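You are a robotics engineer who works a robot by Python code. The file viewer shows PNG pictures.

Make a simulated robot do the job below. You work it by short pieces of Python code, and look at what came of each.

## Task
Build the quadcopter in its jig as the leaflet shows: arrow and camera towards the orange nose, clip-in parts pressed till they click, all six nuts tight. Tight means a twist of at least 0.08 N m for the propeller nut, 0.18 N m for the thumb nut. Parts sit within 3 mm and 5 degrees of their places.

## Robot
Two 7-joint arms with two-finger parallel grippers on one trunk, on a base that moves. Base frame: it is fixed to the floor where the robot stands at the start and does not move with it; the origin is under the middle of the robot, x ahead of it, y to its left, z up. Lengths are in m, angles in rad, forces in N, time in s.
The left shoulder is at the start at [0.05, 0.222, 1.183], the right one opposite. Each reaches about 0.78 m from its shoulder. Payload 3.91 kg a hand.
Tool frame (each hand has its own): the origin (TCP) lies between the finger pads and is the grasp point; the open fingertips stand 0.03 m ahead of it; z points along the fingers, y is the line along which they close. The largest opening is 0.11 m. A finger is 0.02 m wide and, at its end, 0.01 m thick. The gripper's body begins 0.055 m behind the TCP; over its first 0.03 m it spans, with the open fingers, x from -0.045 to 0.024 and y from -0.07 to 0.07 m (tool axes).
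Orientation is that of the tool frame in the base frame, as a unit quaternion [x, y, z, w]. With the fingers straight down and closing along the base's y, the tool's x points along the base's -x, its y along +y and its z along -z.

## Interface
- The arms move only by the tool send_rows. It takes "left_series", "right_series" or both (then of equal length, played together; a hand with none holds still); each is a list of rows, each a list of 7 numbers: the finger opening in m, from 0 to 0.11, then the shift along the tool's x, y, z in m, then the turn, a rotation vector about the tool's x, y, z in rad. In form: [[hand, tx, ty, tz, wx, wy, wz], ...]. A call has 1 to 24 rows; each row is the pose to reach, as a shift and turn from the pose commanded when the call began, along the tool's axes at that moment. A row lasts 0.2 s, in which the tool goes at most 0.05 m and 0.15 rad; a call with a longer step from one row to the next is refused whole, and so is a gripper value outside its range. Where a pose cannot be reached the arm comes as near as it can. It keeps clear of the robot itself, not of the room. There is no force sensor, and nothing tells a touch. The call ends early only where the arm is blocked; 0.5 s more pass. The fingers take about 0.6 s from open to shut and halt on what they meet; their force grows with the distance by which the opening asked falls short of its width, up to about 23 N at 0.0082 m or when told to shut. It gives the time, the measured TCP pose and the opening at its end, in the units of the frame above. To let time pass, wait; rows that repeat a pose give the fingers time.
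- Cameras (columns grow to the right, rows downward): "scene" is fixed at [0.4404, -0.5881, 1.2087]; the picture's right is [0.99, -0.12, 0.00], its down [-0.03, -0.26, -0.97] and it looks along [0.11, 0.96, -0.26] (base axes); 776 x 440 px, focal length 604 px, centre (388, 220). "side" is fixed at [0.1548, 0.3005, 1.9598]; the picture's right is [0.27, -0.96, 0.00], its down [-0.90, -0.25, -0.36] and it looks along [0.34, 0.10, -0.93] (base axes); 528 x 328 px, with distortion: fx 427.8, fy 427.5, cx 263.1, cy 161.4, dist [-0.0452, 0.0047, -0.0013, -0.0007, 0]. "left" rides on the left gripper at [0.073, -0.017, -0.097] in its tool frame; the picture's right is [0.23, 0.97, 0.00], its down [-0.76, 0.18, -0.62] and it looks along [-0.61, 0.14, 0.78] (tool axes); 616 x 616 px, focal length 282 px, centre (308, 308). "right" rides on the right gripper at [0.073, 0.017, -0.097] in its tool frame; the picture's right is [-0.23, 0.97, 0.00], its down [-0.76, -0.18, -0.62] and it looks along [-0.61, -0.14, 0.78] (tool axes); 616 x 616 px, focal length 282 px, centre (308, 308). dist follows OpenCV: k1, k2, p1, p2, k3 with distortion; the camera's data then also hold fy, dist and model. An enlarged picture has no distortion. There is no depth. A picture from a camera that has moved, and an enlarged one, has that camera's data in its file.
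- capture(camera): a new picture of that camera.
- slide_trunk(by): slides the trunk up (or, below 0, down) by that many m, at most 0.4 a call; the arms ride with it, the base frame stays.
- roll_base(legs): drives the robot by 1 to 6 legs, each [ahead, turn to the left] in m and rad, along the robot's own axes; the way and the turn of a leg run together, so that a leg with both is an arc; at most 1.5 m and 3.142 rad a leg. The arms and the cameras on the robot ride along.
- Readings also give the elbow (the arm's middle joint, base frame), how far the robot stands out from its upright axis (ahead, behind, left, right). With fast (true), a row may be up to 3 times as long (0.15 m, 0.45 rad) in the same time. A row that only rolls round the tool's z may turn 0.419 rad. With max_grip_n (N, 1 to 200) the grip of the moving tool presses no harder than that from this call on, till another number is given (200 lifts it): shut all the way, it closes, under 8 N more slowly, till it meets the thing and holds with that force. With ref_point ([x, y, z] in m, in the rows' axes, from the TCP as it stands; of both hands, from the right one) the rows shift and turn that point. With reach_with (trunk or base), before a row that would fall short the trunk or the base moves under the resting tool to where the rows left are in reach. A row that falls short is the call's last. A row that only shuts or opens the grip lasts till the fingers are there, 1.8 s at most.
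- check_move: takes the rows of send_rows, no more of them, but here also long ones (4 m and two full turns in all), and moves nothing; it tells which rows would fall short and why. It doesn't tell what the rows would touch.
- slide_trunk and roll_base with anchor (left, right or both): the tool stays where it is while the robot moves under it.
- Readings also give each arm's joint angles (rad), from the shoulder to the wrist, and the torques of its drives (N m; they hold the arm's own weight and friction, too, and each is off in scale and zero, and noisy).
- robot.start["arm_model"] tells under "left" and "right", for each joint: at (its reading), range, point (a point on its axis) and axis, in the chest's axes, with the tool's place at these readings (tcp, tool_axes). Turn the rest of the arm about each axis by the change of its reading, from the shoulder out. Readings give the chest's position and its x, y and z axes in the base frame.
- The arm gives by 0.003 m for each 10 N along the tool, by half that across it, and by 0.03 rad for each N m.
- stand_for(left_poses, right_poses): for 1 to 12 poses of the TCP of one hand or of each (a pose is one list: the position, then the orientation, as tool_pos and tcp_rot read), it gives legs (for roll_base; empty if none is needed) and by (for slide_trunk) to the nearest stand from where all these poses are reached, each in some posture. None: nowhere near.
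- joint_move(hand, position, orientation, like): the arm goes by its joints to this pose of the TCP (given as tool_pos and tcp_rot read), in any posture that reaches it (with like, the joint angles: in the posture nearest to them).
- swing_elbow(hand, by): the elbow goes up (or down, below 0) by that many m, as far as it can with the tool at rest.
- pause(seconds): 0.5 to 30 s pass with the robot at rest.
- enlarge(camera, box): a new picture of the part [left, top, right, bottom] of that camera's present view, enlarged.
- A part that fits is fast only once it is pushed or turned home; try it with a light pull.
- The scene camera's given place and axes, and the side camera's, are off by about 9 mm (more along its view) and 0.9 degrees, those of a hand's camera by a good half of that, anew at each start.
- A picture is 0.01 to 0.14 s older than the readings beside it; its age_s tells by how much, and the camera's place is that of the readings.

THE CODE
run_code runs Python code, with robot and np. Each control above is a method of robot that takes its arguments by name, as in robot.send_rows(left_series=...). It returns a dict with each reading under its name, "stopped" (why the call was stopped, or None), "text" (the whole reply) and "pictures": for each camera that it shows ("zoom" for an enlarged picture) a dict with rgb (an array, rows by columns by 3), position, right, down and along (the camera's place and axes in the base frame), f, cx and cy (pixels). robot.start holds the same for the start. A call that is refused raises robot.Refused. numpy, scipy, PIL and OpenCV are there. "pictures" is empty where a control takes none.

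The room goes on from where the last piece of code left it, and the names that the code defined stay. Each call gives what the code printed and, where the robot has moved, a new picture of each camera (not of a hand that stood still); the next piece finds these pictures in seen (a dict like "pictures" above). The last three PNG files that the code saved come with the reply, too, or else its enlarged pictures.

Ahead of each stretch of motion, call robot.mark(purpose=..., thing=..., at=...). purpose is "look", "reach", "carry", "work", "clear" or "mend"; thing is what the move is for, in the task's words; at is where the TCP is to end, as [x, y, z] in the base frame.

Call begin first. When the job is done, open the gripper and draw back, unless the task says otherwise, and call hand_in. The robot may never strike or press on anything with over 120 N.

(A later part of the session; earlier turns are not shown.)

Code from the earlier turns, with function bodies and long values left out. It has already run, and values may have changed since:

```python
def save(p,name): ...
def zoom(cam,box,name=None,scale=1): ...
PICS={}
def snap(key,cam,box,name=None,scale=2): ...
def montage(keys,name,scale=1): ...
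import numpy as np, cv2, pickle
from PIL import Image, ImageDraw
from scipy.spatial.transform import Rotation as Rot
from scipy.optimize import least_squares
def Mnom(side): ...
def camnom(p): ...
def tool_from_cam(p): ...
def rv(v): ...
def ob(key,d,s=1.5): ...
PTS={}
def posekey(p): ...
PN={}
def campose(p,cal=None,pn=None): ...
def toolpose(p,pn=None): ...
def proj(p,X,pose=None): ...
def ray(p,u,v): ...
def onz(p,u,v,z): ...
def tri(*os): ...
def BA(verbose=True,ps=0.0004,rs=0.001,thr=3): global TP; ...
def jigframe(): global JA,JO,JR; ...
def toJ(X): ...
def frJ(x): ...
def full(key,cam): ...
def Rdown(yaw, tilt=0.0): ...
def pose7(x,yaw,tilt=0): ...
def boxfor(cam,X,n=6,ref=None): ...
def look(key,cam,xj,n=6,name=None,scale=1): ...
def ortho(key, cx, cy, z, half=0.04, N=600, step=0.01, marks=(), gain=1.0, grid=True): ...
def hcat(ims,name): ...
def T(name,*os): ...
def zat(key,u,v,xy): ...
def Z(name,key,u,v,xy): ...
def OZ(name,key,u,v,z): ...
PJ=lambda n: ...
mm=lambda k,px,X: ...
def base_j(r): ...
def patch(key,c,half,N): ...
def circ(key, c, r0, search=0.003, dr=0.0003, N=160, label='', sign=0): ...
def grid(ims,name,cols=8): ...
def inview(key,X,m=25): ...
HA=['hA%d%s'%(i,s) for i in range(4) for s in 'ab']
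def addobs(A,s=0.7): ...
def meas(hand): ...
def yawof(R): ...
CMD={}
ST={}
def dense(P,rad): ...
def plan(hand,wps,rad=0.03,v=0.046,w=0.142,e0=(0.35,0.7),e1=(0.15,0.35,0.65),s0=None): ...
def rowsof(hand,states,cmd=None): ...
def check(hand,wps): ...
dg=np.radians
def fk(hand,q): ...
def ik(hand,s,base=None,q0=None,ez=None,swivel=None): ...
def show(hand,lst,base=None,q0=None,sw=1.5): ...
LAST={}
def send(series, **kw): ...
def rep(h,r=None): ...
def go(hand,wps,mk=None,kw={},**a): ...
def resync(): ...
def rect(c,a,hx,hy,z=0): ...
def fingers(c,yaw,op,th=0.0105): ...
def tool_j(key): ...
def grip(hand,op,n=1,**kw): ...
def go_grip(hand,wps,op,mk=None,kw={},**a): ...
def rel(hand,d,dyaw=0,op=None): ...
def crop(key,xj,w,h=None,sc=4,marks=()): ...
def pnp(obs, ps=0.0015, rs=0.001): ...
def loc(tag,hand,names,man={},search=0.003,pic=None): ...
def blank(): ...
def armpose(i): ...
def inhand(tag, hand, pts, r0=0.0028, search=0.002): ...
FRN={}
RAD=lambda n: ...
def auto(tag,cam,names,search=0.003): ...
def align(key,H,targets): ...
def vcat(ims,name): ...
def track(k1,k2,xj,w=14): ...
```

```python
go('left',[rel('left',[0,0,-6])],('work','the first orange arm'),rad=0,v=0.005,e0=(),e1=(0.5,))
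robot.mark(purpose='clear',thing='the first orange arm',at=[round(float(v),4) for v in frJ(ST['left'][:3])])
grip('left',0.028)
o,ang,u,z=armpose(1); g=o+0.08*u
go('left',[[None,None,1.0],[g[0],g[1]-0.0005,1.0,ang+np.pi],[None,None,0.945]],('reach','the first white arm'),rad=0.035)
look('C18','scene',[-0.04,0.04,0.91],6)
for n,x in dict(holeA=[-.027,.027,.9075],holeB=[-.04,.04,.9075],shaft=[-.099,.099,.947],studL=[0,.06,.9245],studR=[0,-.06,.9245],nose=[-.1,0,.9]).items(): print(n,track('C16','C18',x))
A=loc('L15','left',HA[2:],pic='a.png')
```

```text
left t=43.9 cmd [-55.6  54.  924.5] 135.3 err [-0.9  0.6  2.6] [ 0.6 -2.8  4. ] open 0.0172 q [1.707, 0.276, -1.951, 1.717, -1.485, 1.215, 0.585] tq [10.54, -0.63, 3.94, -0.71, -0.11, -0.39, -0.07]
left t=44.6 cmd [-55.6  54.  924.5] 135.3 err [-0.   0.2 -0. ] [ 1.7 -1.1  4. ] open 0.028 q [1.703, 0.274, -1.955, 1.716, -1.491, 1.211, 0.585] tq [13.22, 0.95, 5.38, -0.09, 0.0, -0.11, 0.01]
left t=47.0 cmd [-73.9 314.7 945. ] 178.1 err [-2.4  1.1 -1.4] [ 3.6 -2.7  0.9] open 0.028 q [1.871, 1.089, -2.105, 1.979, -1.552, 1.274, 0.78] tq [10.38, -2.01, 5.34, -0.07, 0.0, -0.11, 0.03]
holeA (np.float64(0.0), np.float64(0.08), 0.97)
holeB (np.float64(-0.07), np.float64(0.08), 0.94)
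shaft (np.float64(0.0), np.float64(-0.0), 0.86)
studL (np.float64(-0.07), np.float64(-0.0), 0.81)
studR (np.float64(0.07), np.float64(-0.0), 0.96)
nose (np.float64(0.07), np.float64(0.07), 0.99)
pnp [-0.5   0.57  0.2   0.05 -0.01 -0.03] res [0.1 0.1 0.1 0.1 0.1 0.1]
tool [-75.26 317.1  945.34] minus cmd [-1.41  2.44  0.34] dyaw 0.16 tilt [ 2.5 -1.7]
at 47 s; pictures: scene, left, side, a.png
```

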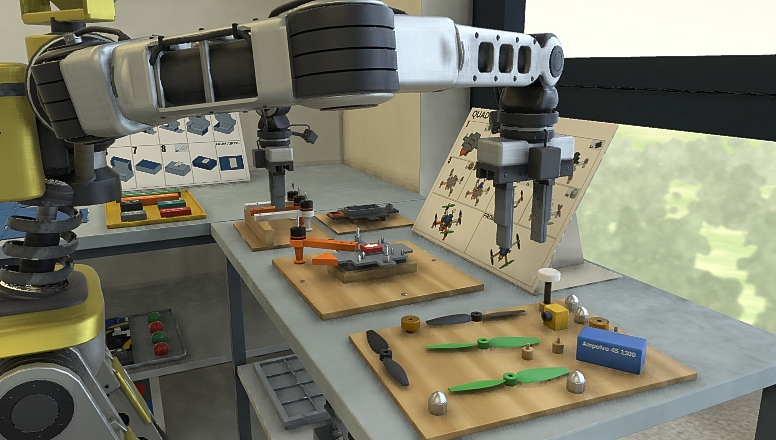

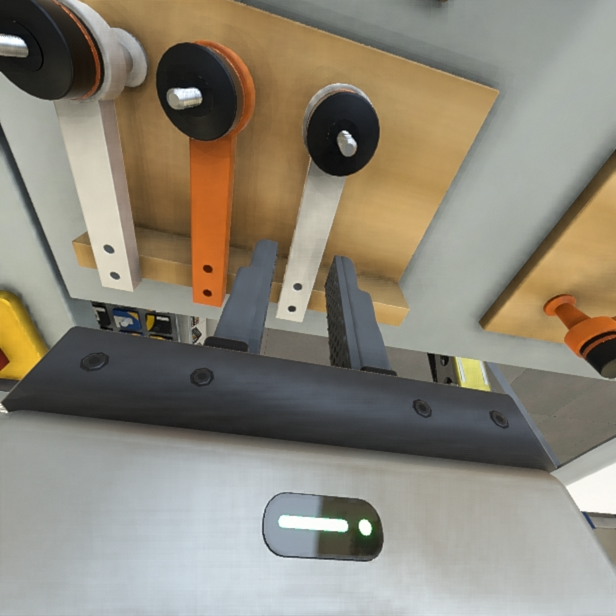

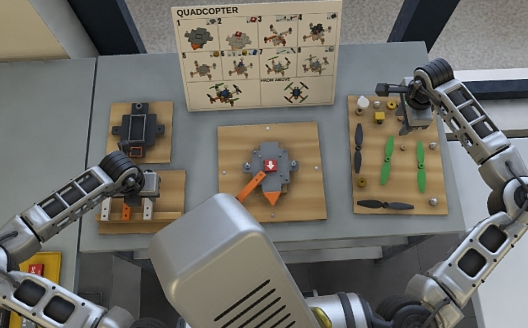

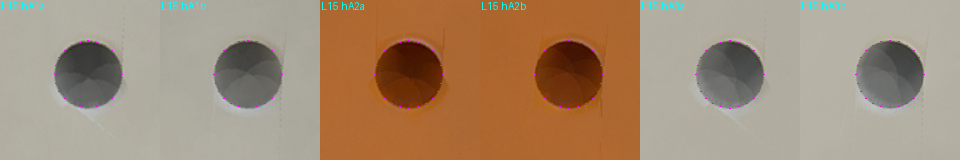

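```python
addobs(A,1.0)
def to_true(hand,key,x,yaw=None):
    # command that should bring the tool, as located in picture key, to x
    t,y,w=tool_j(key); s=ST[hand].copy(); s[:3]+=np.asarray(x)-t
    if yaw is not None: s[3]+=(yaw-y+np.pi)%(2*np.pi)-np.pi
    return s
s=to_true('left','L15_0',np.r_[g,z+0.020],ang+np.pi)
go('left',[[s[0],s[1],0.938,s[3]],list(s)],('reach','the first white arm'),rad=0.003,v=0.012,e0=(0.6,))
grip('left',0.0)
A=loc('L16','left',HA[4:])
R,t=toolpose(PICS['L16_0']); H=[R.T@(PTS[n]-t) for n in HA[2:4]]; print(np.array(H)*1000)
H,ims=inhand('L16','left',H); grid([a[4] for a in A]+ims,'a.png')
a=dg(-45); print(check('left',[[None,None,1.03],[0.08*np.cos(a),0.08*np.sin(a),1.03,a+np.pi],[None,None,0.92]]))
```

```text
left t=48.3 cmd [-72.4 312.7 923.5] 178.0 err [ 0.4  1.6 -1.6] [ 3.2 -4.7  3.7] open 0.028 q [1.817, 1.066, -2.117, 1.958, -1.588, 1.222, 0.794] tq [10.2, -1.92, 5.32, -0.32, 0.03, -0.09, -0.06]
left t=49.1 cmd [-72.4 312.7 923.5] 178.0 err [-0.8  0.4 -1.3] [ 3.2 -4.7  3.7] open 0.0174 q [1.817, 1.063, -2.115, 1.958, -1.588, 1.222, 0.796] tq [10.36, -0.97, 5.13, 0.22, 0.08, 0.02, -0.02]
pnp [-0.24  0.51 -0.3   0.19  0.05  0.15] res [0.4 0.2 0.2 0.4]
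tool [-72.86 313.92 922.79] minus cmd [-0.42  1.2  -0.7 ] dyaw 0.35 tilt [ 2.1 -5.2]
[[-43.09040767  -1.2975365   18.73454045]
 [-25.0874207   -1.27473945  18.8601256 ]]
in hand [-42.3    0.39  18.73] jig [-115.06  314.8   903.84] r 2.86
in hand [-24.21   0.22  18.86] jig [-96.98 314.44 903.8 ] r 2.87
(6, 'every row is in reach')
at 49 s; pictures: scene, left, side, a.png
```

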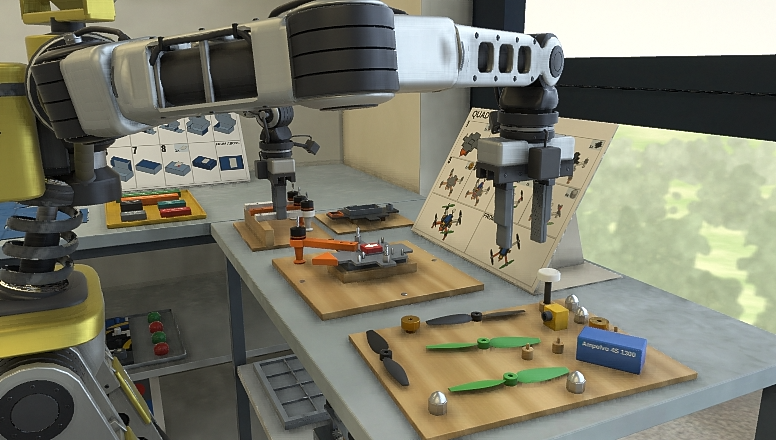

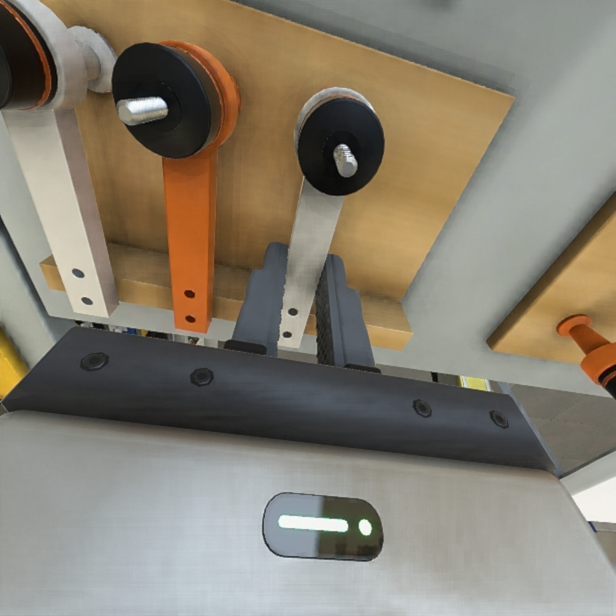

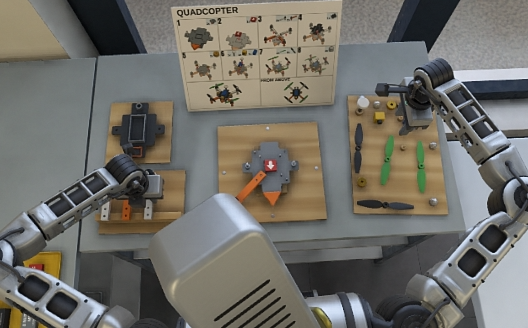

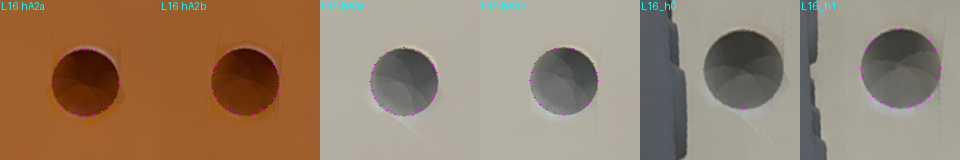

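```python
go('left',[[None,None,1.03],[0.08*np.cos(a),0.08*np.sin(a)-0.001,1.03,a+np.pi],[None,None,0.943]],('carry','the first white arm'),rad=0.035)
A=loc('L17','left',['fRLi','fRLo','fFRi','fFRo','fsR'],search=0.003)
H2,ims=inhand('L17','left',H); grid([a[4] for a in A]+ims,'a.png')
d,dy=align('L17_0',H2,[FRN['fRRi'],FRN['fRRo']])
look('C19','scene',[0.04,-0.04,0.91],6,'b.png',2)
```

```text
left t=52.5 cmd [ 56.6 -57.6 943. ] 135.0 err [ 0.9 -0.9 -1.4] [ 1.7 -1.1 -1.4] open 0.0173 q [1.576, -0.272, -1.864, 0.693, -1.34, 1.389, 0.119] tq [15.21, 0.1, 3.39, -1.1, 0.02, -0.12, 0.02]
pnp [ 5.43 -3.58  6.48  0.82 -0.63 -0.03] res [ 1.9  7.4  1.5 11.2  2.3]
tool [ 62.28 -64.62 948.91] minus cmd [ 5.71 -7.05  5.91] dyaw 0.06 tilt [ 1.2 -2.3]
in hand [-43.96   0.37  18.73] jig [ 30.95 -33.81 930.14] r 3.01
in hand [-24.55   0.17  18.86] jig [ 44.83 -47.38 930.03] r 2.97
points [[30.95, -33.81, 930.14], [44.83, -47.38, 930.03]] shift [ -4.92   7.09 -23.35] dyaw -0.65
at 53 s; pictures: scene, left, side, a.png, b.png
```

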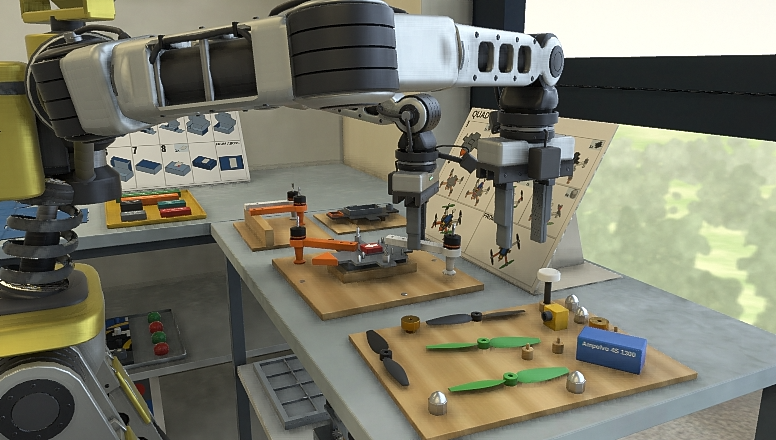

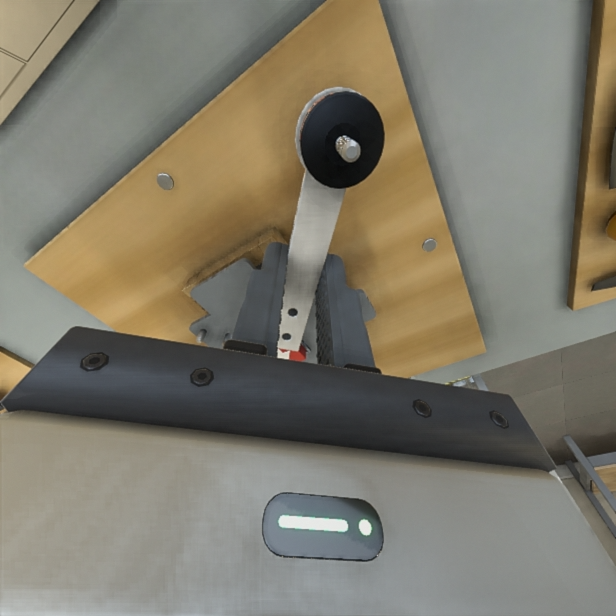

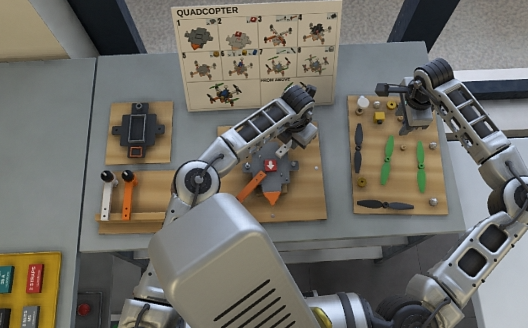

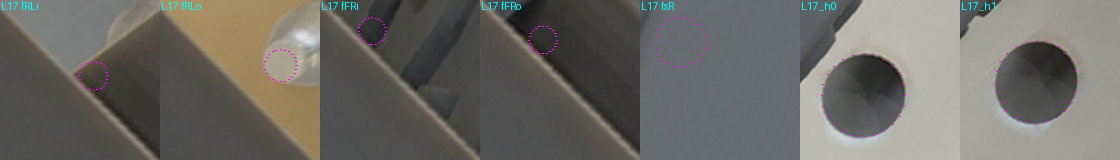

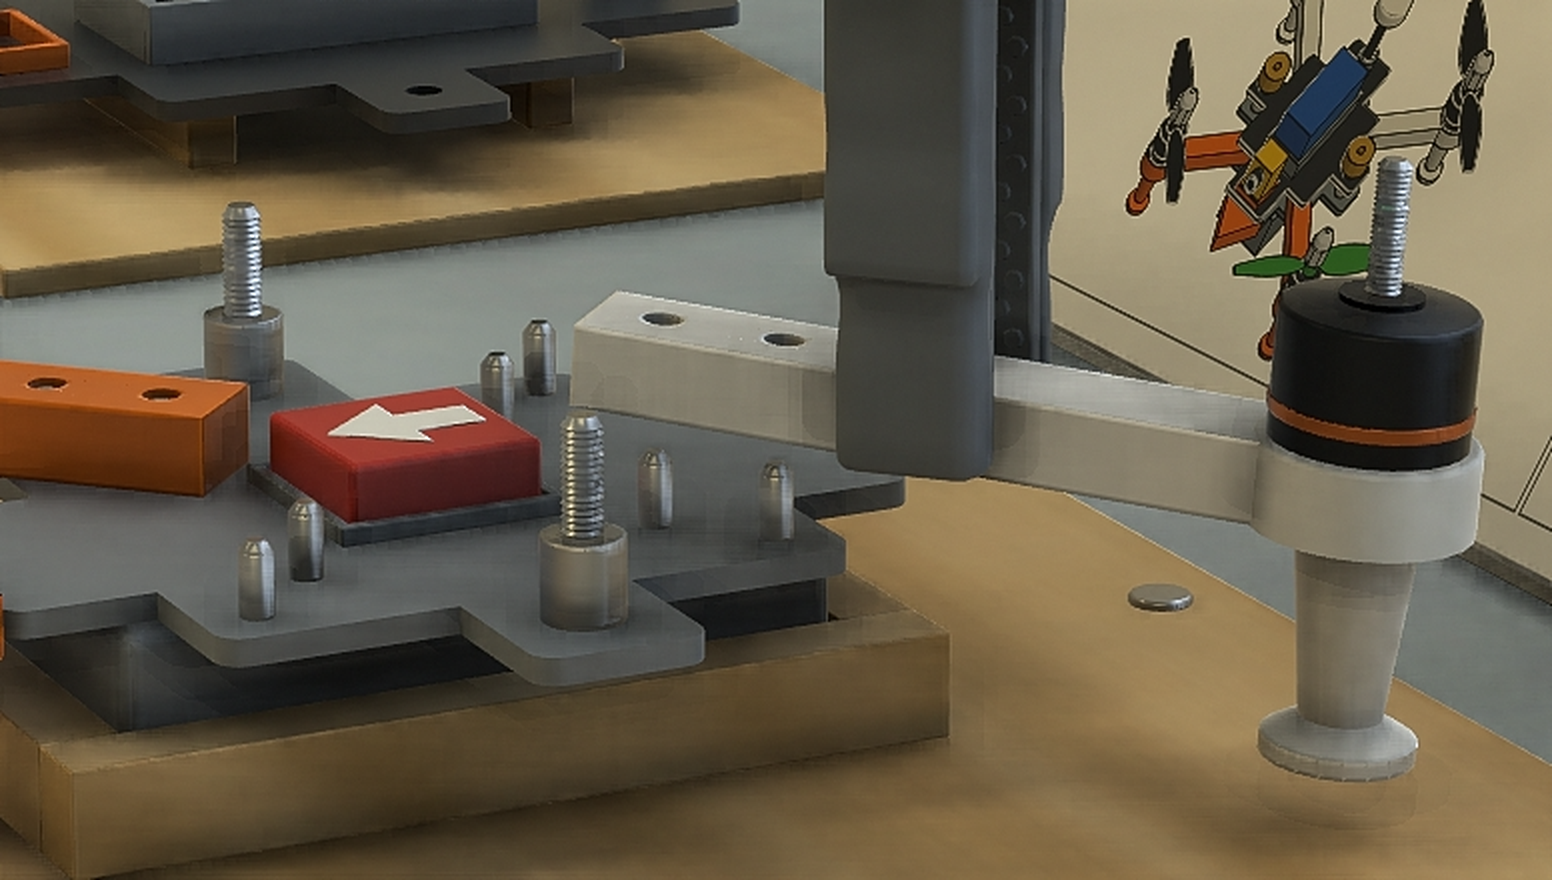

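```python
PN.pop(posekey(PICS['L17_0']))
A=loc('L17b','left',['scF','scR'],search=0.004)
look('S5','side',[0.03,-0.03,0.915],6)
full('tmp','left'); snap('L17s','left',[300,100,403,203],None,1)
H2,ims=inhand('L17','left',H2)
R,t=toolpose(PICS['L17s']); uvh=[proj('L17_h%d'%i,t+R@H2[i]) for i in(0,1)]
ha=T('ha',('L17_h0',*uvh[0]),('C19',662,319)); hb=T('hb',('L17_h1',*uvh[1]),('C19',783,340))
for n,X in(('ha',ha),('hb',hb)):
    c,rr,I=circ('S5',X,0.0028,0.002); ims.append(I); print('side says',(c*1000).round(2))
grid([a[4] for a in A]+ims,'a.png')
Image.fromarray(PICS['L17s']['rgb']).save('b.png')
print(proj('C19',PTS['fRRi']),proj('C19',PTS['fRRo']),proj('C19',PTS['fsR']),proj('C19',PTS['fsL']),proj('C19',PTS['scF']))
crop('S5',[0,0,0.91],320,240,4).save('c.png')
```

```text
pnp [-1.61  1.92 -0.09  0.07  0.05 -0.02] res [0.  0.1]
tool [ 57.42 -57.12 942.34] minus cmd [ 0.85  0.45 -0.66] dyaw 0.06 tilt [ 0.7 -1.5]
in hand [-43.96   0.37  18.73] jig [ 26.07 -26.33 923.58] r 3.01
in hand [-24.55   0.17  18.86] jig [ 39.95 -39.89 923.46] r 2.97
ha [ 28.1 -27.9 926.1] [0.05, 0.05]
hb [ 40.8 -40.5 924.7] [0.04, 0.04]
side says [ 27.94 -28.24 926.09]
side says [ 40.71 -40.89 924.68]
[650.99633038 449.60888588] [771.87371439 461.7803488 ] [577.83846209 413.04676931] [237.1647336 204.2890421] [1161.2488751   593.65799876]
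at 53 s; pictures: a.png, b.png, c.png
```

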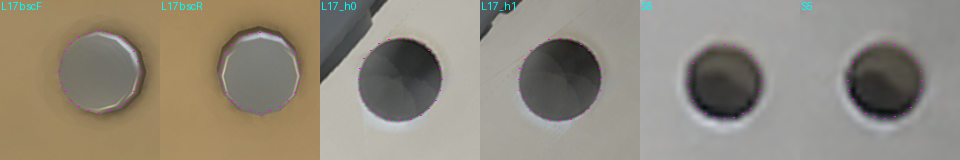

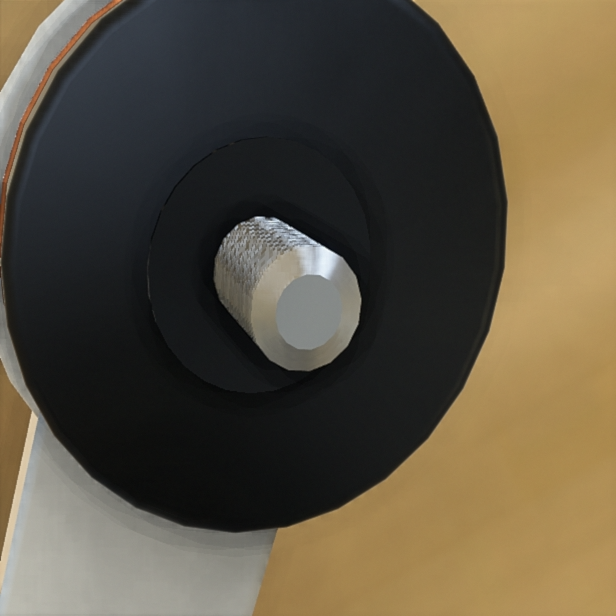

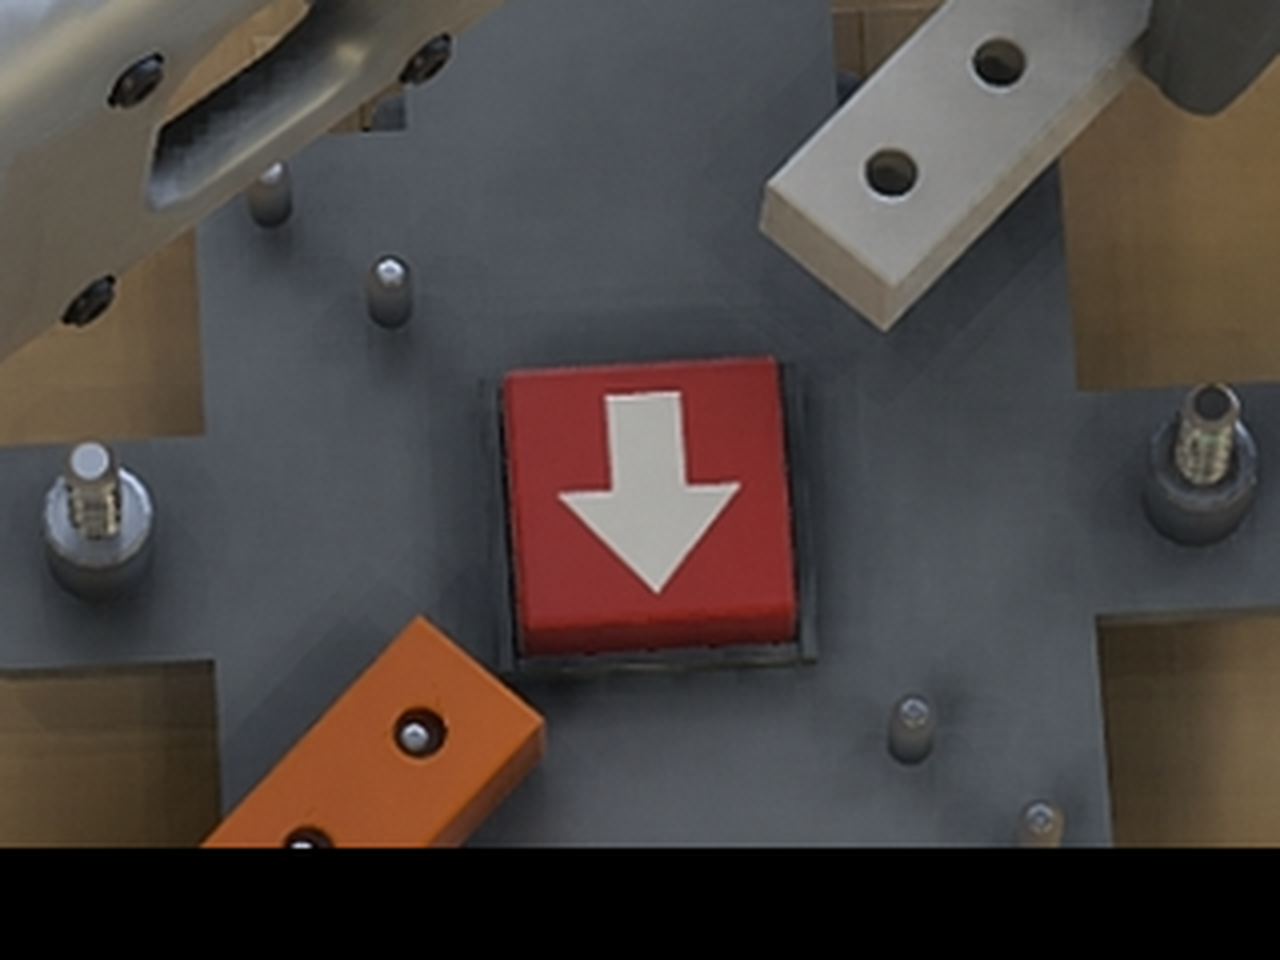

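```python
sh=T('shaft',('L17s',308,312),('C19',1396,160))
d=sh-ha; L=np.hypot(d[0],d[1]); ZS=PJ('shA1')[2]-PJ('hA1a')[2]; pitch=np.arctan2(d[2],L)-np.arctan2(ZS,0.102); print('pitch',np.degrees(pitch),ZS,'heading',np.degrees(np.arctan2(d[1],d[0])))
fo=[toJ(onz('S5c',u,v,FRN[n][2]))-FRN[n] for n,(u,v) in dict(fsL=(90,461),fsR=(1212,402),fRLi=(390,268),fFRi=(913,710),fFRo=(1040,816)).items()]; print(np.array(fo)*1000)
# extend the state by two tilts (about the tool's y and x)
def Rs(s): return Rdown(s[3])@rv([s[6],s[5],0]) if len(s)>5 else Rdown(s[3])
for h in ST:
    if len(ST[h])==5: ST[h]=np.r_[ST[h],0,0]
def plan(hand,wps,rad=0.03,v=0.046,w=0.142,e0=(0.35,0.7),e1=(0.15,0.35,0.65),s0=None):
    s0=ST[hand] if s0 is None else s0; P=[s0]
    for q in wps: P.append(np.array([P[-1][i] if (i>=len(q) or q[i] is None) else q[i] for i in range(7)],float))
    if np.isscalar(rad): rad=[rad]*len(wps)
    D=dense(P,rad); d=np.diff(D,axis=0); ds=np.maximum.reduce([np.linalg.norm(d[:,:3],axis=1)/v,np.sqrt(d[:,3]**2+4*d[:,5]**2+4*d[:,6]**2)/w,np.abs(d[:,4])/0.03])+1e-9
    S=np.r_[0,np.cumsum(ds)]; n=1
    while True:
        st=np.ones(n)
        for i,e in enumerate(e0[:n]): st[i]=min(st[i],e)
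        for i,e in enumerate(e1[:n]): st[n-1-i]=min(st[n-1-i],e)
        if st.sum()>=S[-1]: break
        n+=1
    s=np.cumsum(st)*S[-1]/st.sum()
    return np.stack([np.interp(s,S,D[:,i]) for i in range(7)],1)
def rowsof(hand,states,cmd=None):
    R0,t0=cmd or CMD[hand]
    return [[float(np.clip(s[4],0,0.11))]+[round(float(x),6) for x in np.r_[R0.T@(frJ(s[:3])-t0),Rot.from_matrix(R0.T@Rs(s)).as_rotvec()]] for s in states]
def send(series,**kw):
    n=max(len(s) for s in series.values()); series={h:np.array(list(s)+[s[-1]]*(n-len(s))) for h,s in series.items()}
    nch=(n+23)//24; sz=(n+nch-1)//nch
    for i in range(0,n,sz):
        r=robot.send_rows(**{h+'_series':rowsof(h,s[i:i+sz]) for h,s in series.items()},**kw); LAST['r']=r
        for h,s in series.items():
            e=s[i:i+sz][-1]; CMD[h]=(Rs(e),frJ(e[:3])); ST[h]=e.copy()
        if r['stopped'] or 'short' in r['text']: print('!!!',r['text']); raise RuntimeError('stopped')
    for h in series: rep(h,r)
    return r
def rigid(hand,key,Rd,p,q):
    # turn what is held by Rd (jig axes) and bring its point p to q; returns the new state
    t=tool_j(key)[0]; s=ST[hand].copy(); s[:3]+=np.asarray(q)+Rd@(t-p)-t
    Rn=JR@Rd@JR.T@Rs(ST[hand])
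    o=least_squares(lambda x:Rot.from_matrix(Rn.T@Rs(np.r_[0,0,0,x[0],0,x[1],x[2]])).as_rotvec(),s[[3,5,6]]); s[[3,5,6]]=o.x; return s
FO=np.array([0.0005,-0.0003,0])
hd=np.arctan2(d[1],d[0]); nrm=np.array([np.sin(hd),-np.cos(hd),0])
Rd=rv([0,0,dg(-45)-hd])@rv(nrm*-pitch); print((Rd@(sh-ha)*1000).round(1))
s=rigid('left','L17s',Rd,(ha+hb)/2,(FRN['fRRi']+FRN['fRRo'])/2+FO+[0,0,0.0145]); print(s,ST['left'])
go('left',[list(s)],('carry','the first white arm'),v=0.005)
A=loc('L18','left',['scF','scR'],search=0.004)
look('S6','side',[0.03,-0.03,0.915],6); look('C20','scene',[0.04,-0.04,0.91],6,'b.png',2)
ims=[]
for n in('fRRi','fRRo'):
    c,rr,I=circ('S6',FRN[n]+[0,0,0.0145],0.0028,0.003); ims.append(I); print('side says',((c-FRN[n]-FO)*1000).round(2),proj('S6',frJ(c)))
grid([a[4] for a in A]+ims,'a.png')
```

```text
shaft [ 102.4 -101.8  958. ] [0.03, 0.03]
pitch -4.311243991251163 0.03966556036706015 heading -44.828156531000786
[[ 0.04297627 -0.6192741  -0.        ]
 [ 0.22456831 -0.77537734 -0.        ]
 [ 0.59525562 -0.7648978  -0.        ]
 [ 0.21725603 -0.66994662 -0.        ]
 [ 0.21788354 -0.71758253 -0.        ]]
[ 72.2 -72.2  39.7]
[ 0.05480276 -0.05598231  0.94124019  2.35319526  0.          0.07524506  0.00022568] [ 0.05656854 -0.05756854  0.943       2.35619449  0.          0.          0.        ]
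left t=53.5 cmd [ 54.8 -56.  941.2] 134.8 err [ 0.6 -0.2 -0.3] [ 3.  -0.2  3.6] open 0.0173 q [1.599, -0.18, -1.864, 0.876, -1.372, 1.29, 0.208] tq [16.2, 0.56, 4.38, -1.17, -0.02, -0.2, 0.05]
pnp [-0.87  0.83 -0.81  0.2  -0.05  0.61] res [0.3 0.4]
tool [ 53.82 -54.17 940.87] minus cmd [-0.98  1.81 -0.37] dyaw 0.21 tilt [-50.  -50.8]
side says [-1.53  0.69 14.5 ] [256.73474594 168.08065855]
side says [-1.57  0.74 14.5 ] [283.90769168 139.50505066]
at 53 s; pictures: scene, left, side, b.png, a.png
```

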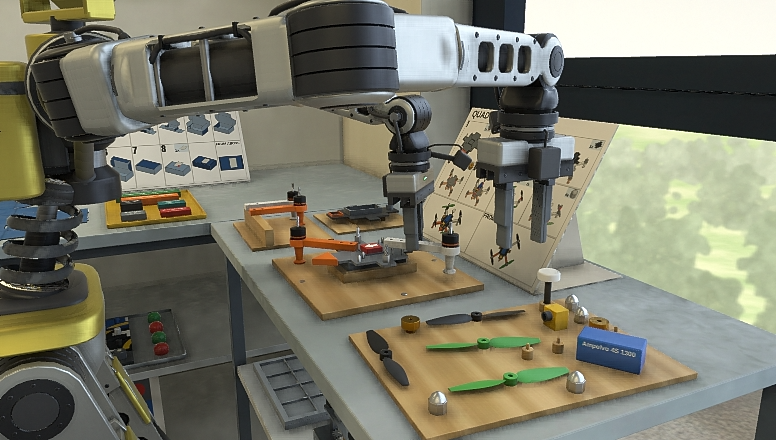

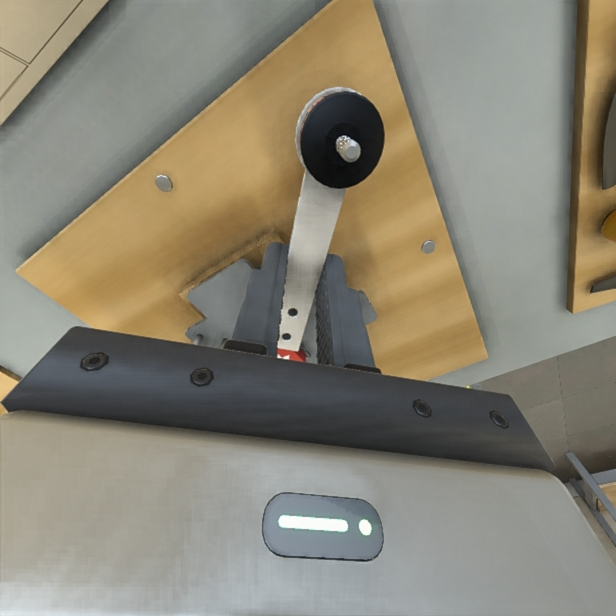

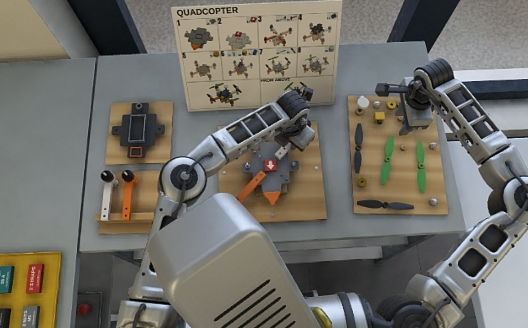

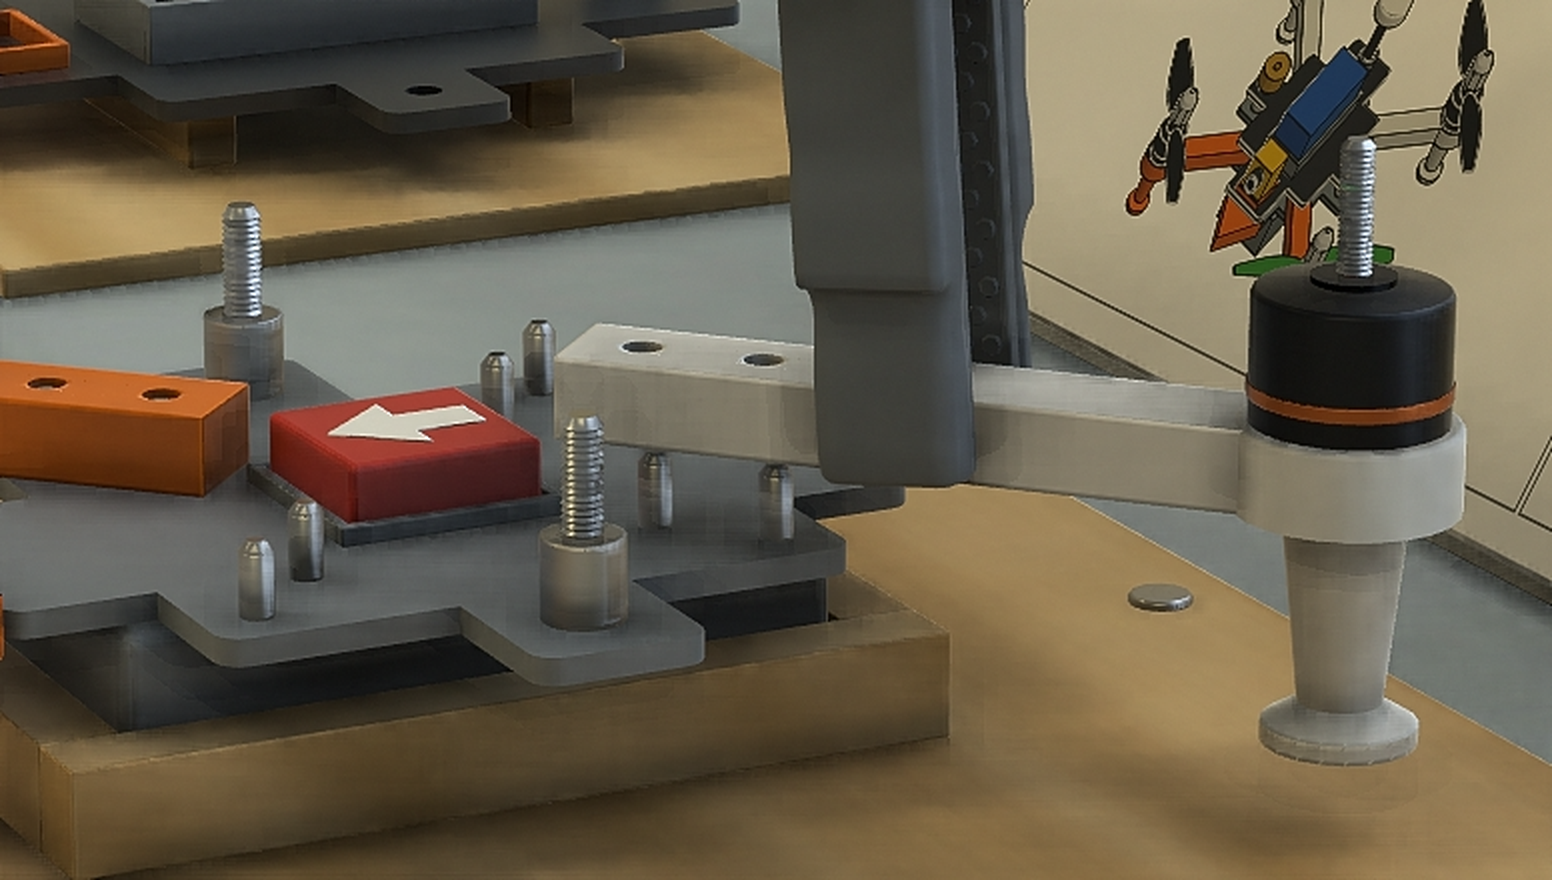

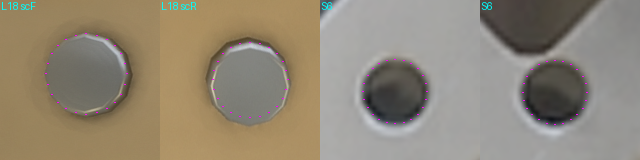

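```python
ha=T('ha',('S6',256.7,168.1),('C20',642,346)); hb=T('hb',('S6',283.9,139.5),('C20',763,359))
dz=(ha[2]+hb[2])/2*1000-907.6; print(dz)
go('left',[rel('left',[1.45,-1.2,-1]),rel('left',[1.45,-1.2,-dz-2])],('work','the first white arm'),rad=0.0005,v=0.004,e0=(0.5,),e1=(0.5,))
look('C21','scene',[0.04,-0.04,0.91],6)
print('hole moved',track('C20','C21',[0.027,-0.027,0.915],20))
crop('C21',[0.045,-0.04,0.9],600,260,2).save('a.png')
```

```text
ha [ 25.6 -26.4 922. ] [0.09, 0.09]
hb [ 38.4 -39.1 921.8] [0.06, 0.06]
14.303609792431303
left t=54.8 cmd [ 56.3 -57.2 924.9] 134.8 err [-1.4  0.4  1.8] [ 3.  -0.2  3.6] open 0.0173 q [1.569, -0.192, -1.874, 0.848, -1.382, 1.271, 0.197] tq [13.39, 0.44, 2.98, -0.38, 0.1, -0.03, 0.02]
hole moved (np.float64(-6.77), np.float64(2.3), 0.48)
at 55 s; pictures: scene, left, side, a.png
```

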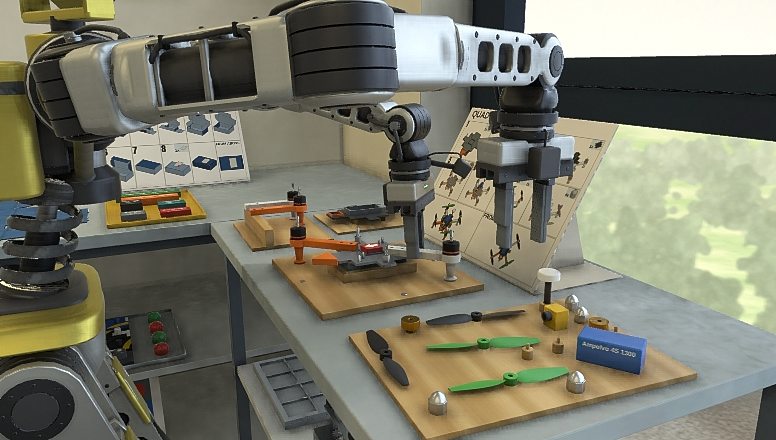

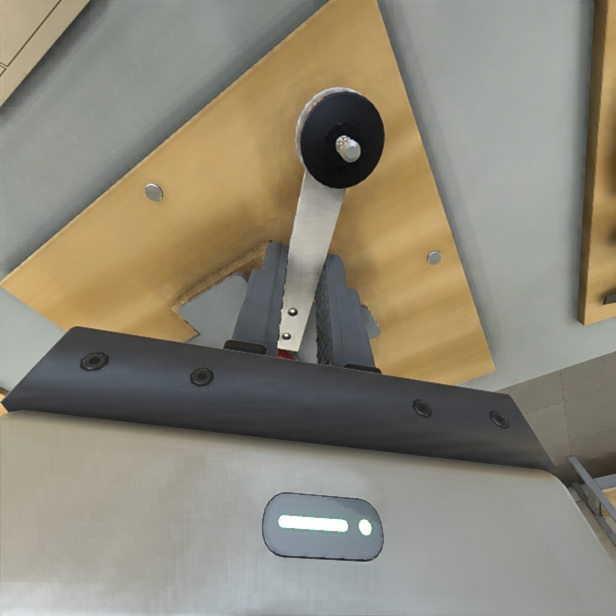

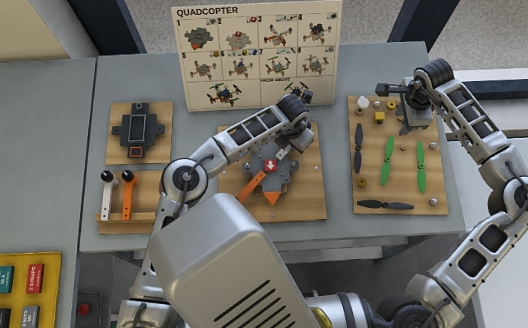

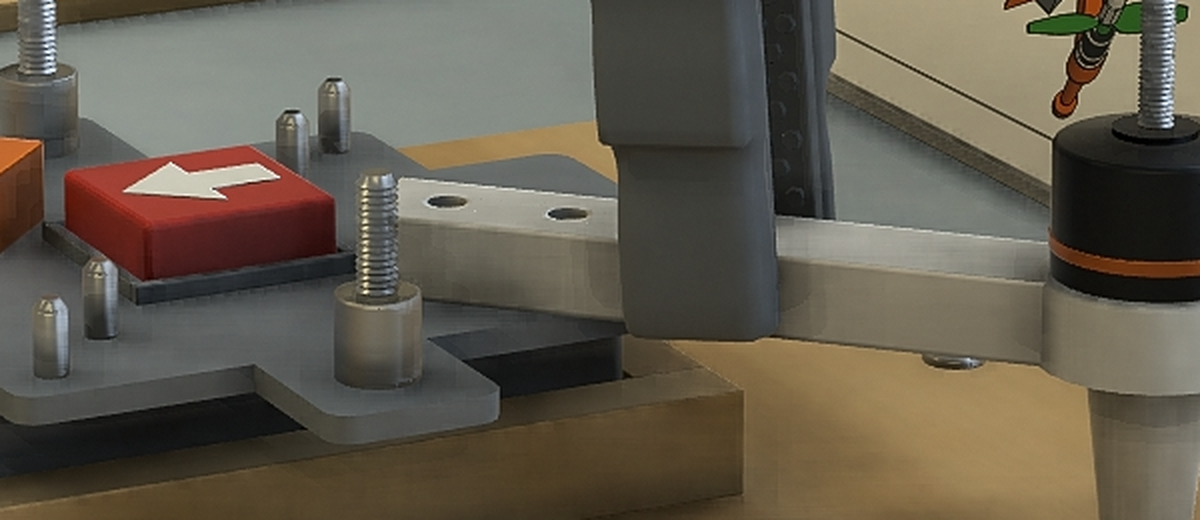

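```python
go('left',[rel('left',[0,0,-10])],('work','the first white arm'),rad=0,v=0.005,e0=(),e1=())
look('C22','scene',[0.04,-0.04,0.91],6)
go('left',[rel('left',[0,0,15])],('work','the first white arm'),rad=0,v=0.006,e0=(),e1=(0.5,))
look('C23','scene',[0.04,-0.04,0.91],6)
for n,x in dict(holeA=[.027,-.027,.9075],holeB=[.04,-.04,.9075],shaft=[.099,-.099,.947],studL=[0,.06,.9245],studR=[0,-.06,.9245],pFRo=[-.04,-.04,.9065],pRLo=[.04,.04,.9065]).items():
    print(n,track('C21','C22',x),track('C21','C23',x))
crop('C23',[0.045,-0.04,0.9],600,260,2).save('a.png')
```

```text
left t=55.8 cmd [ 56.3 -57.2 914.9] 134.8 err [-1.4  0.3 11.5] [-1.9 -4.3  3.6] open 0.0172 q [1.562, -0.199, -1.874, 0.833, -1.384, 1.271, 0.188] tq [4.3, 0.21, -0.67, -0.16, -0.33, -1.19, 0.04]
left t=56.9 cmd [ 56.3 -57.2 929.9] 134.8 err [-2.2  0.   2.3] [2.4 2.5 1.6] open 0.0172 q [1.578, -0.187, -1.871, 0.862, -1.382, 1.276, 0.204] tq [15.28, 0.4, 4.34, -0.66, 0.23, -0.03, 0.02]
holeA (np.float64(0.07), np.float64(-0.15), 0.95) (np.float64(-0.64), np.float64(3.87), 0.93)
holeB (np.float64(0.14), np.float64(-0.15), 0.93) (np.float64(-0.7), np.float64(3.85), 0.94)
shaft (np.float64(0.07), np.float64(-0.07), 0.93) (np.float64(-0.47), np.float64(0.21), 0.62)
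studL (np.float64(0.07), np.float64(0.16), 0.93) (np.float64(-0.45), np.float64(-0.0), 0.95)
studR (np.float64(0.14), np.float64(-0.14), 0.91) (np.float64(-0.54), np.float64(-0.07), 0.71)
pFRo (np.float64(0.07), np.float64(-0.07), 0.97) (np.float64(-0.54), np.float64(-0.07), 0.97)
pRLo (np.float64(0.08), np.float64(0.08), 0.92) (np.float64(-0.45), np.float64(-0.08), 0.96)
at 57 s; pictures: scene, left, side, a.png
```

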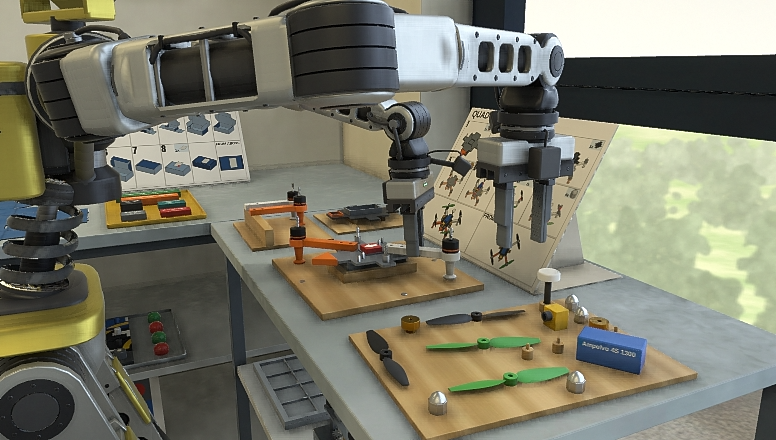

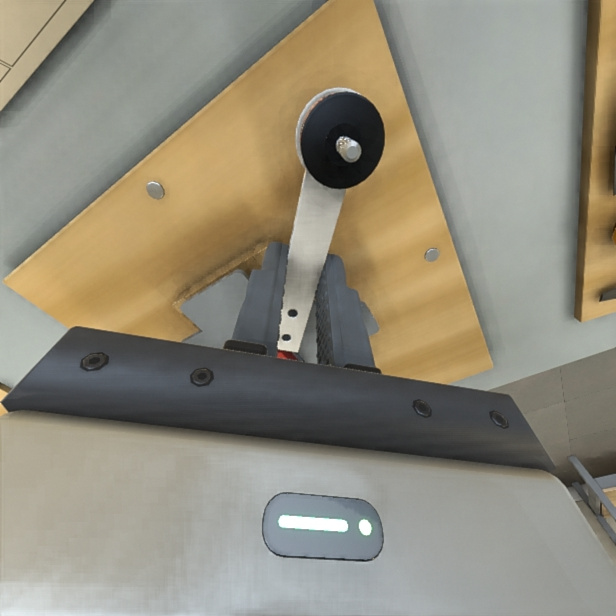

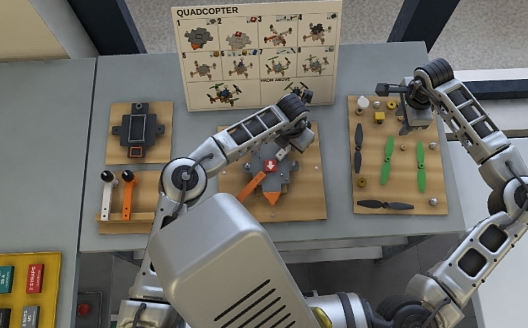

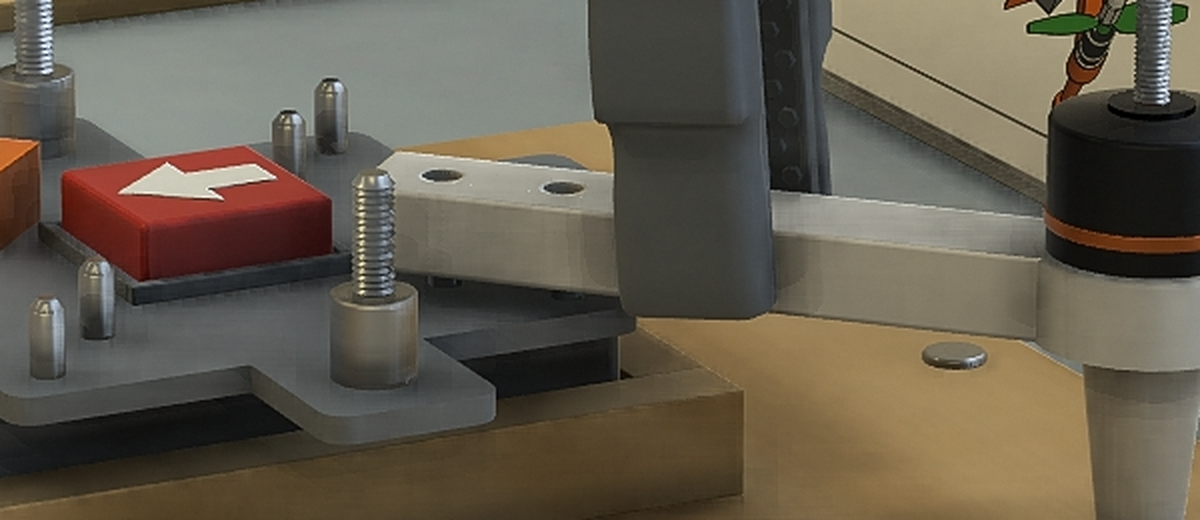

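```python
go('left',[rel('left',[0.5,-0.3,-6])],('work','the first white arm'),rad=0,v=0.005,e0=(),e1=(0.5,))
robot.mark(purpose='clear',thing='the first white arm',at=[round(float(v),4) for v in frJ(ST['left'][:3])])
grip('left',0.028)
o,ang,u,z=armpose(2); g=o+0.096*u
go('left',[[None,None,1.01],[g[0]+0.001,g[1]-0.002,1.01,ang+np.pi,None,0,0],[None,None,0.945]],('reach','the second orange arm'),rad=0.035)
look('C24','scene',[0.04,-0.04,0.91],6)
for n,x in dict(holeA=[.027,-.027,.9075],holeB=[.04,-.04,.9075],studL=[0,.06,.9245],studR=[0,-.06,.9245]).items(): print(n,track('C21','C24',x))
A=loc('L19','left',HA[4:],pic='a.png')
```

```text
left t=57.5 cmd [ 56.8 -57.5 923.9] 134.8 err [-2.4 -0.1  2.8] [-0.4  1.8  1.5] open 0.0172 q [1.567, -0.194, -1.873, 0.848, -1.386, 1.269, 0.197] tq [13.41, -0.26, 3.38, -1.2, 0.07, -0.14, -0.03]
left t=58.1 cmd [ 56.8 -57.5 923.9] 134.8 err [-2.4 -0.   0.6] [-0.4  1.8  1.5] open 0.028 q [1.564, -0.194, -1.876, 0.848, -1.388, 1.265, 0.199] tq [15.04, -0.11, 3.93, -1.19, 0.06, -0.09, -0.04]
left t=61.7 cmd [-55.2 366.7 945. ] 178.2 err [ 0.6 -0.1  0.2] [-3.1 -5.5  0.3] open 0.028 q [1.906, 1.136, -2.145, 1.833, -1.503, 1.272, 0.574] tq [10.29, -2.71, 5.68, 0.05, 0.04, -0.05, 0.03]
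holeA (np.float64(0.28), np.float64(-0.15), 0.94)
holeB (np.float64(0.28), np.float64(-0.22), 0.91)
studL (np.float64(-0.45), np.float64(-0.0), 0.85)
studR (np.float64(-0.41), np.float64(-0.0), 0.79)
pnp [-1.56  0.02 -0.79  0.1   0.03  0.13] res [0.2 0.2 0.1 0.3]
tool [-55.08 368.1  945.25] minus cmd [0.16 1.38 0.25] dyaw -0.0 tilt [-0.4 -3.7]
at 62 s; pictures: scene, left, side, a.png
```

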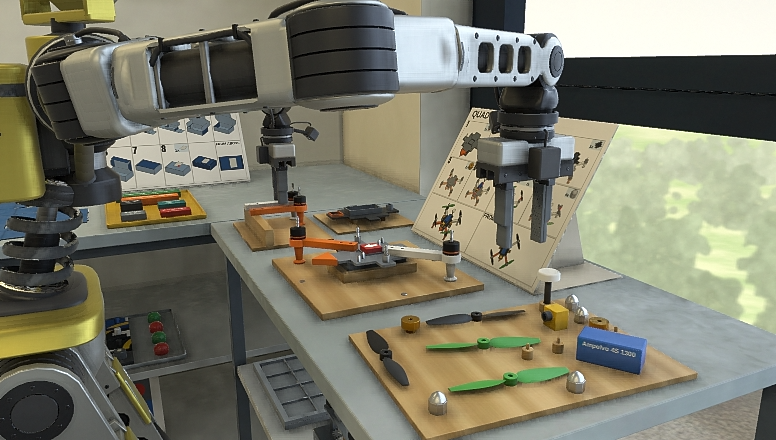

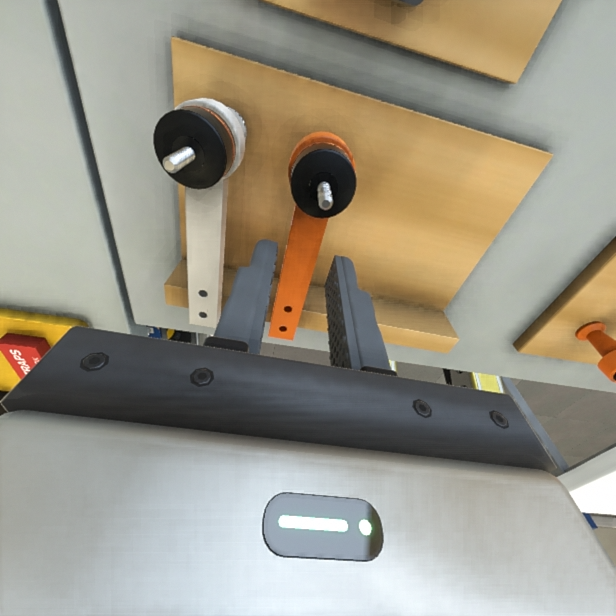

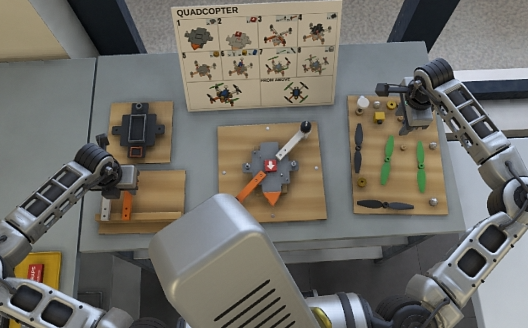

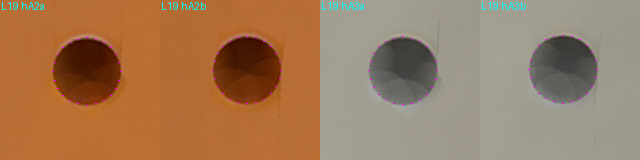

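```python
s=to_true('left','L19_0',np.r_[g,z+0.0205],ang+np.pi)
go('left',[[s[0],s[1],0.938,s[3]],list(s)],('reach','the second orange arm'),rad=0.003,v=0.012,e0=(0.6,))
grip('left',0.0)
snap('L20s','left',[280,130,383,233],None,1)
a=dg(-135); wp=[[None,None,1.035],[0.096*np.cos(a),0.096*np.sin(a)-0.001,1.035,a+np.pi],[None,None,0.9435]]
c=check('left',wp); print(c); assert 'every row' in c[1]
go('left',wp,('carry','the second orange arm'),rad=0.035)
snap('L21s','left',[280,130,383,233],None,1); montage(['L20s','L21s'],'c.png')
A=loc('L21','left',['scN','scR'],search=0.004)
look('S7','side',[-0.02,-0.02,0.915],6); look('C25','scene',[-0.04,-0.04,0.91],6,'b.png',2)
ims=[]
for n in('fFRi','fFRo'):
    c,rr,I=circ('S7',FRN[n]+[0,0,0.0165],0.0028,0.003); ims.append(I); print('side says',((c-FRN[n])*1000).round(2),proj('S7',frJ(c)))
for n in('fsL','fsR'):
    c,rr,I=circ('S7',FRN[n],0.00185,0.0015); ims.append(I); print('side says',n,((c-FRN[n])*1000).round(2))
grid([a[4] for a in A]+ims,'a.png')
```

```text
left t=63.0 cmd [-56.4 367.3 924.1] 178.2 err [0.5 0.4 0.4] [-3.1 -5.5  0.3] open 0.028 q [1.857, 1.131, -2.157, 1.827, -1.534, 1.222, 0.581] tq [9.99, -2.72, 5.23, -0.28, 0.03, -0.06, 0.03]
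left t=63.6 cmd [-56.4 367.3 924.1] 178.2 err [0.5 0.3 0.4] [-1.5 -7.9  0.3] open 0.0173 q [1.857, 1.131, -2.157, 1.827, -1.534, 1.222, 0.581] tq [10.19, -1.43, 5.3, -0.06, 0.02, 0.0, -0.02]
(7, 'every row is in reach')
left t=68.7 cmd [-67.9 -68.9 943.5] 45.0 err [-1.1  1.5 -1.1] [-3.4 -2.8 -1. ] open 0.0173 q [1.656, -0.087, -1.838, 1.426, -1.445, 1.311, -0.911] tq [13.68, 0.91, 5.9, -0.43, 0.12, 0.0, 0.03]
pnp [ 0.65  1.78 -1.46 -0.05 -0.23  0.5 ] res [0.4 0.3]
tool [-67.5  -67.47 941.41] minus cmd [ 0.39  1.41 -2.09] dyaw 0.09 tilt [-2.  -2.6]
side says [ 1.2   1.33 16.5 ] [278.53504709 169.23829903]
side says [ 2.98  0.96 16.5 ] [311.16477673 192.04172281]
side says fsL [-0.76 -0.76  0.  ]
side says fsR [-0.29  1.03  0.  ]
at 69 s; pictures: scene, left, side, c.png, b.png, a.png
```

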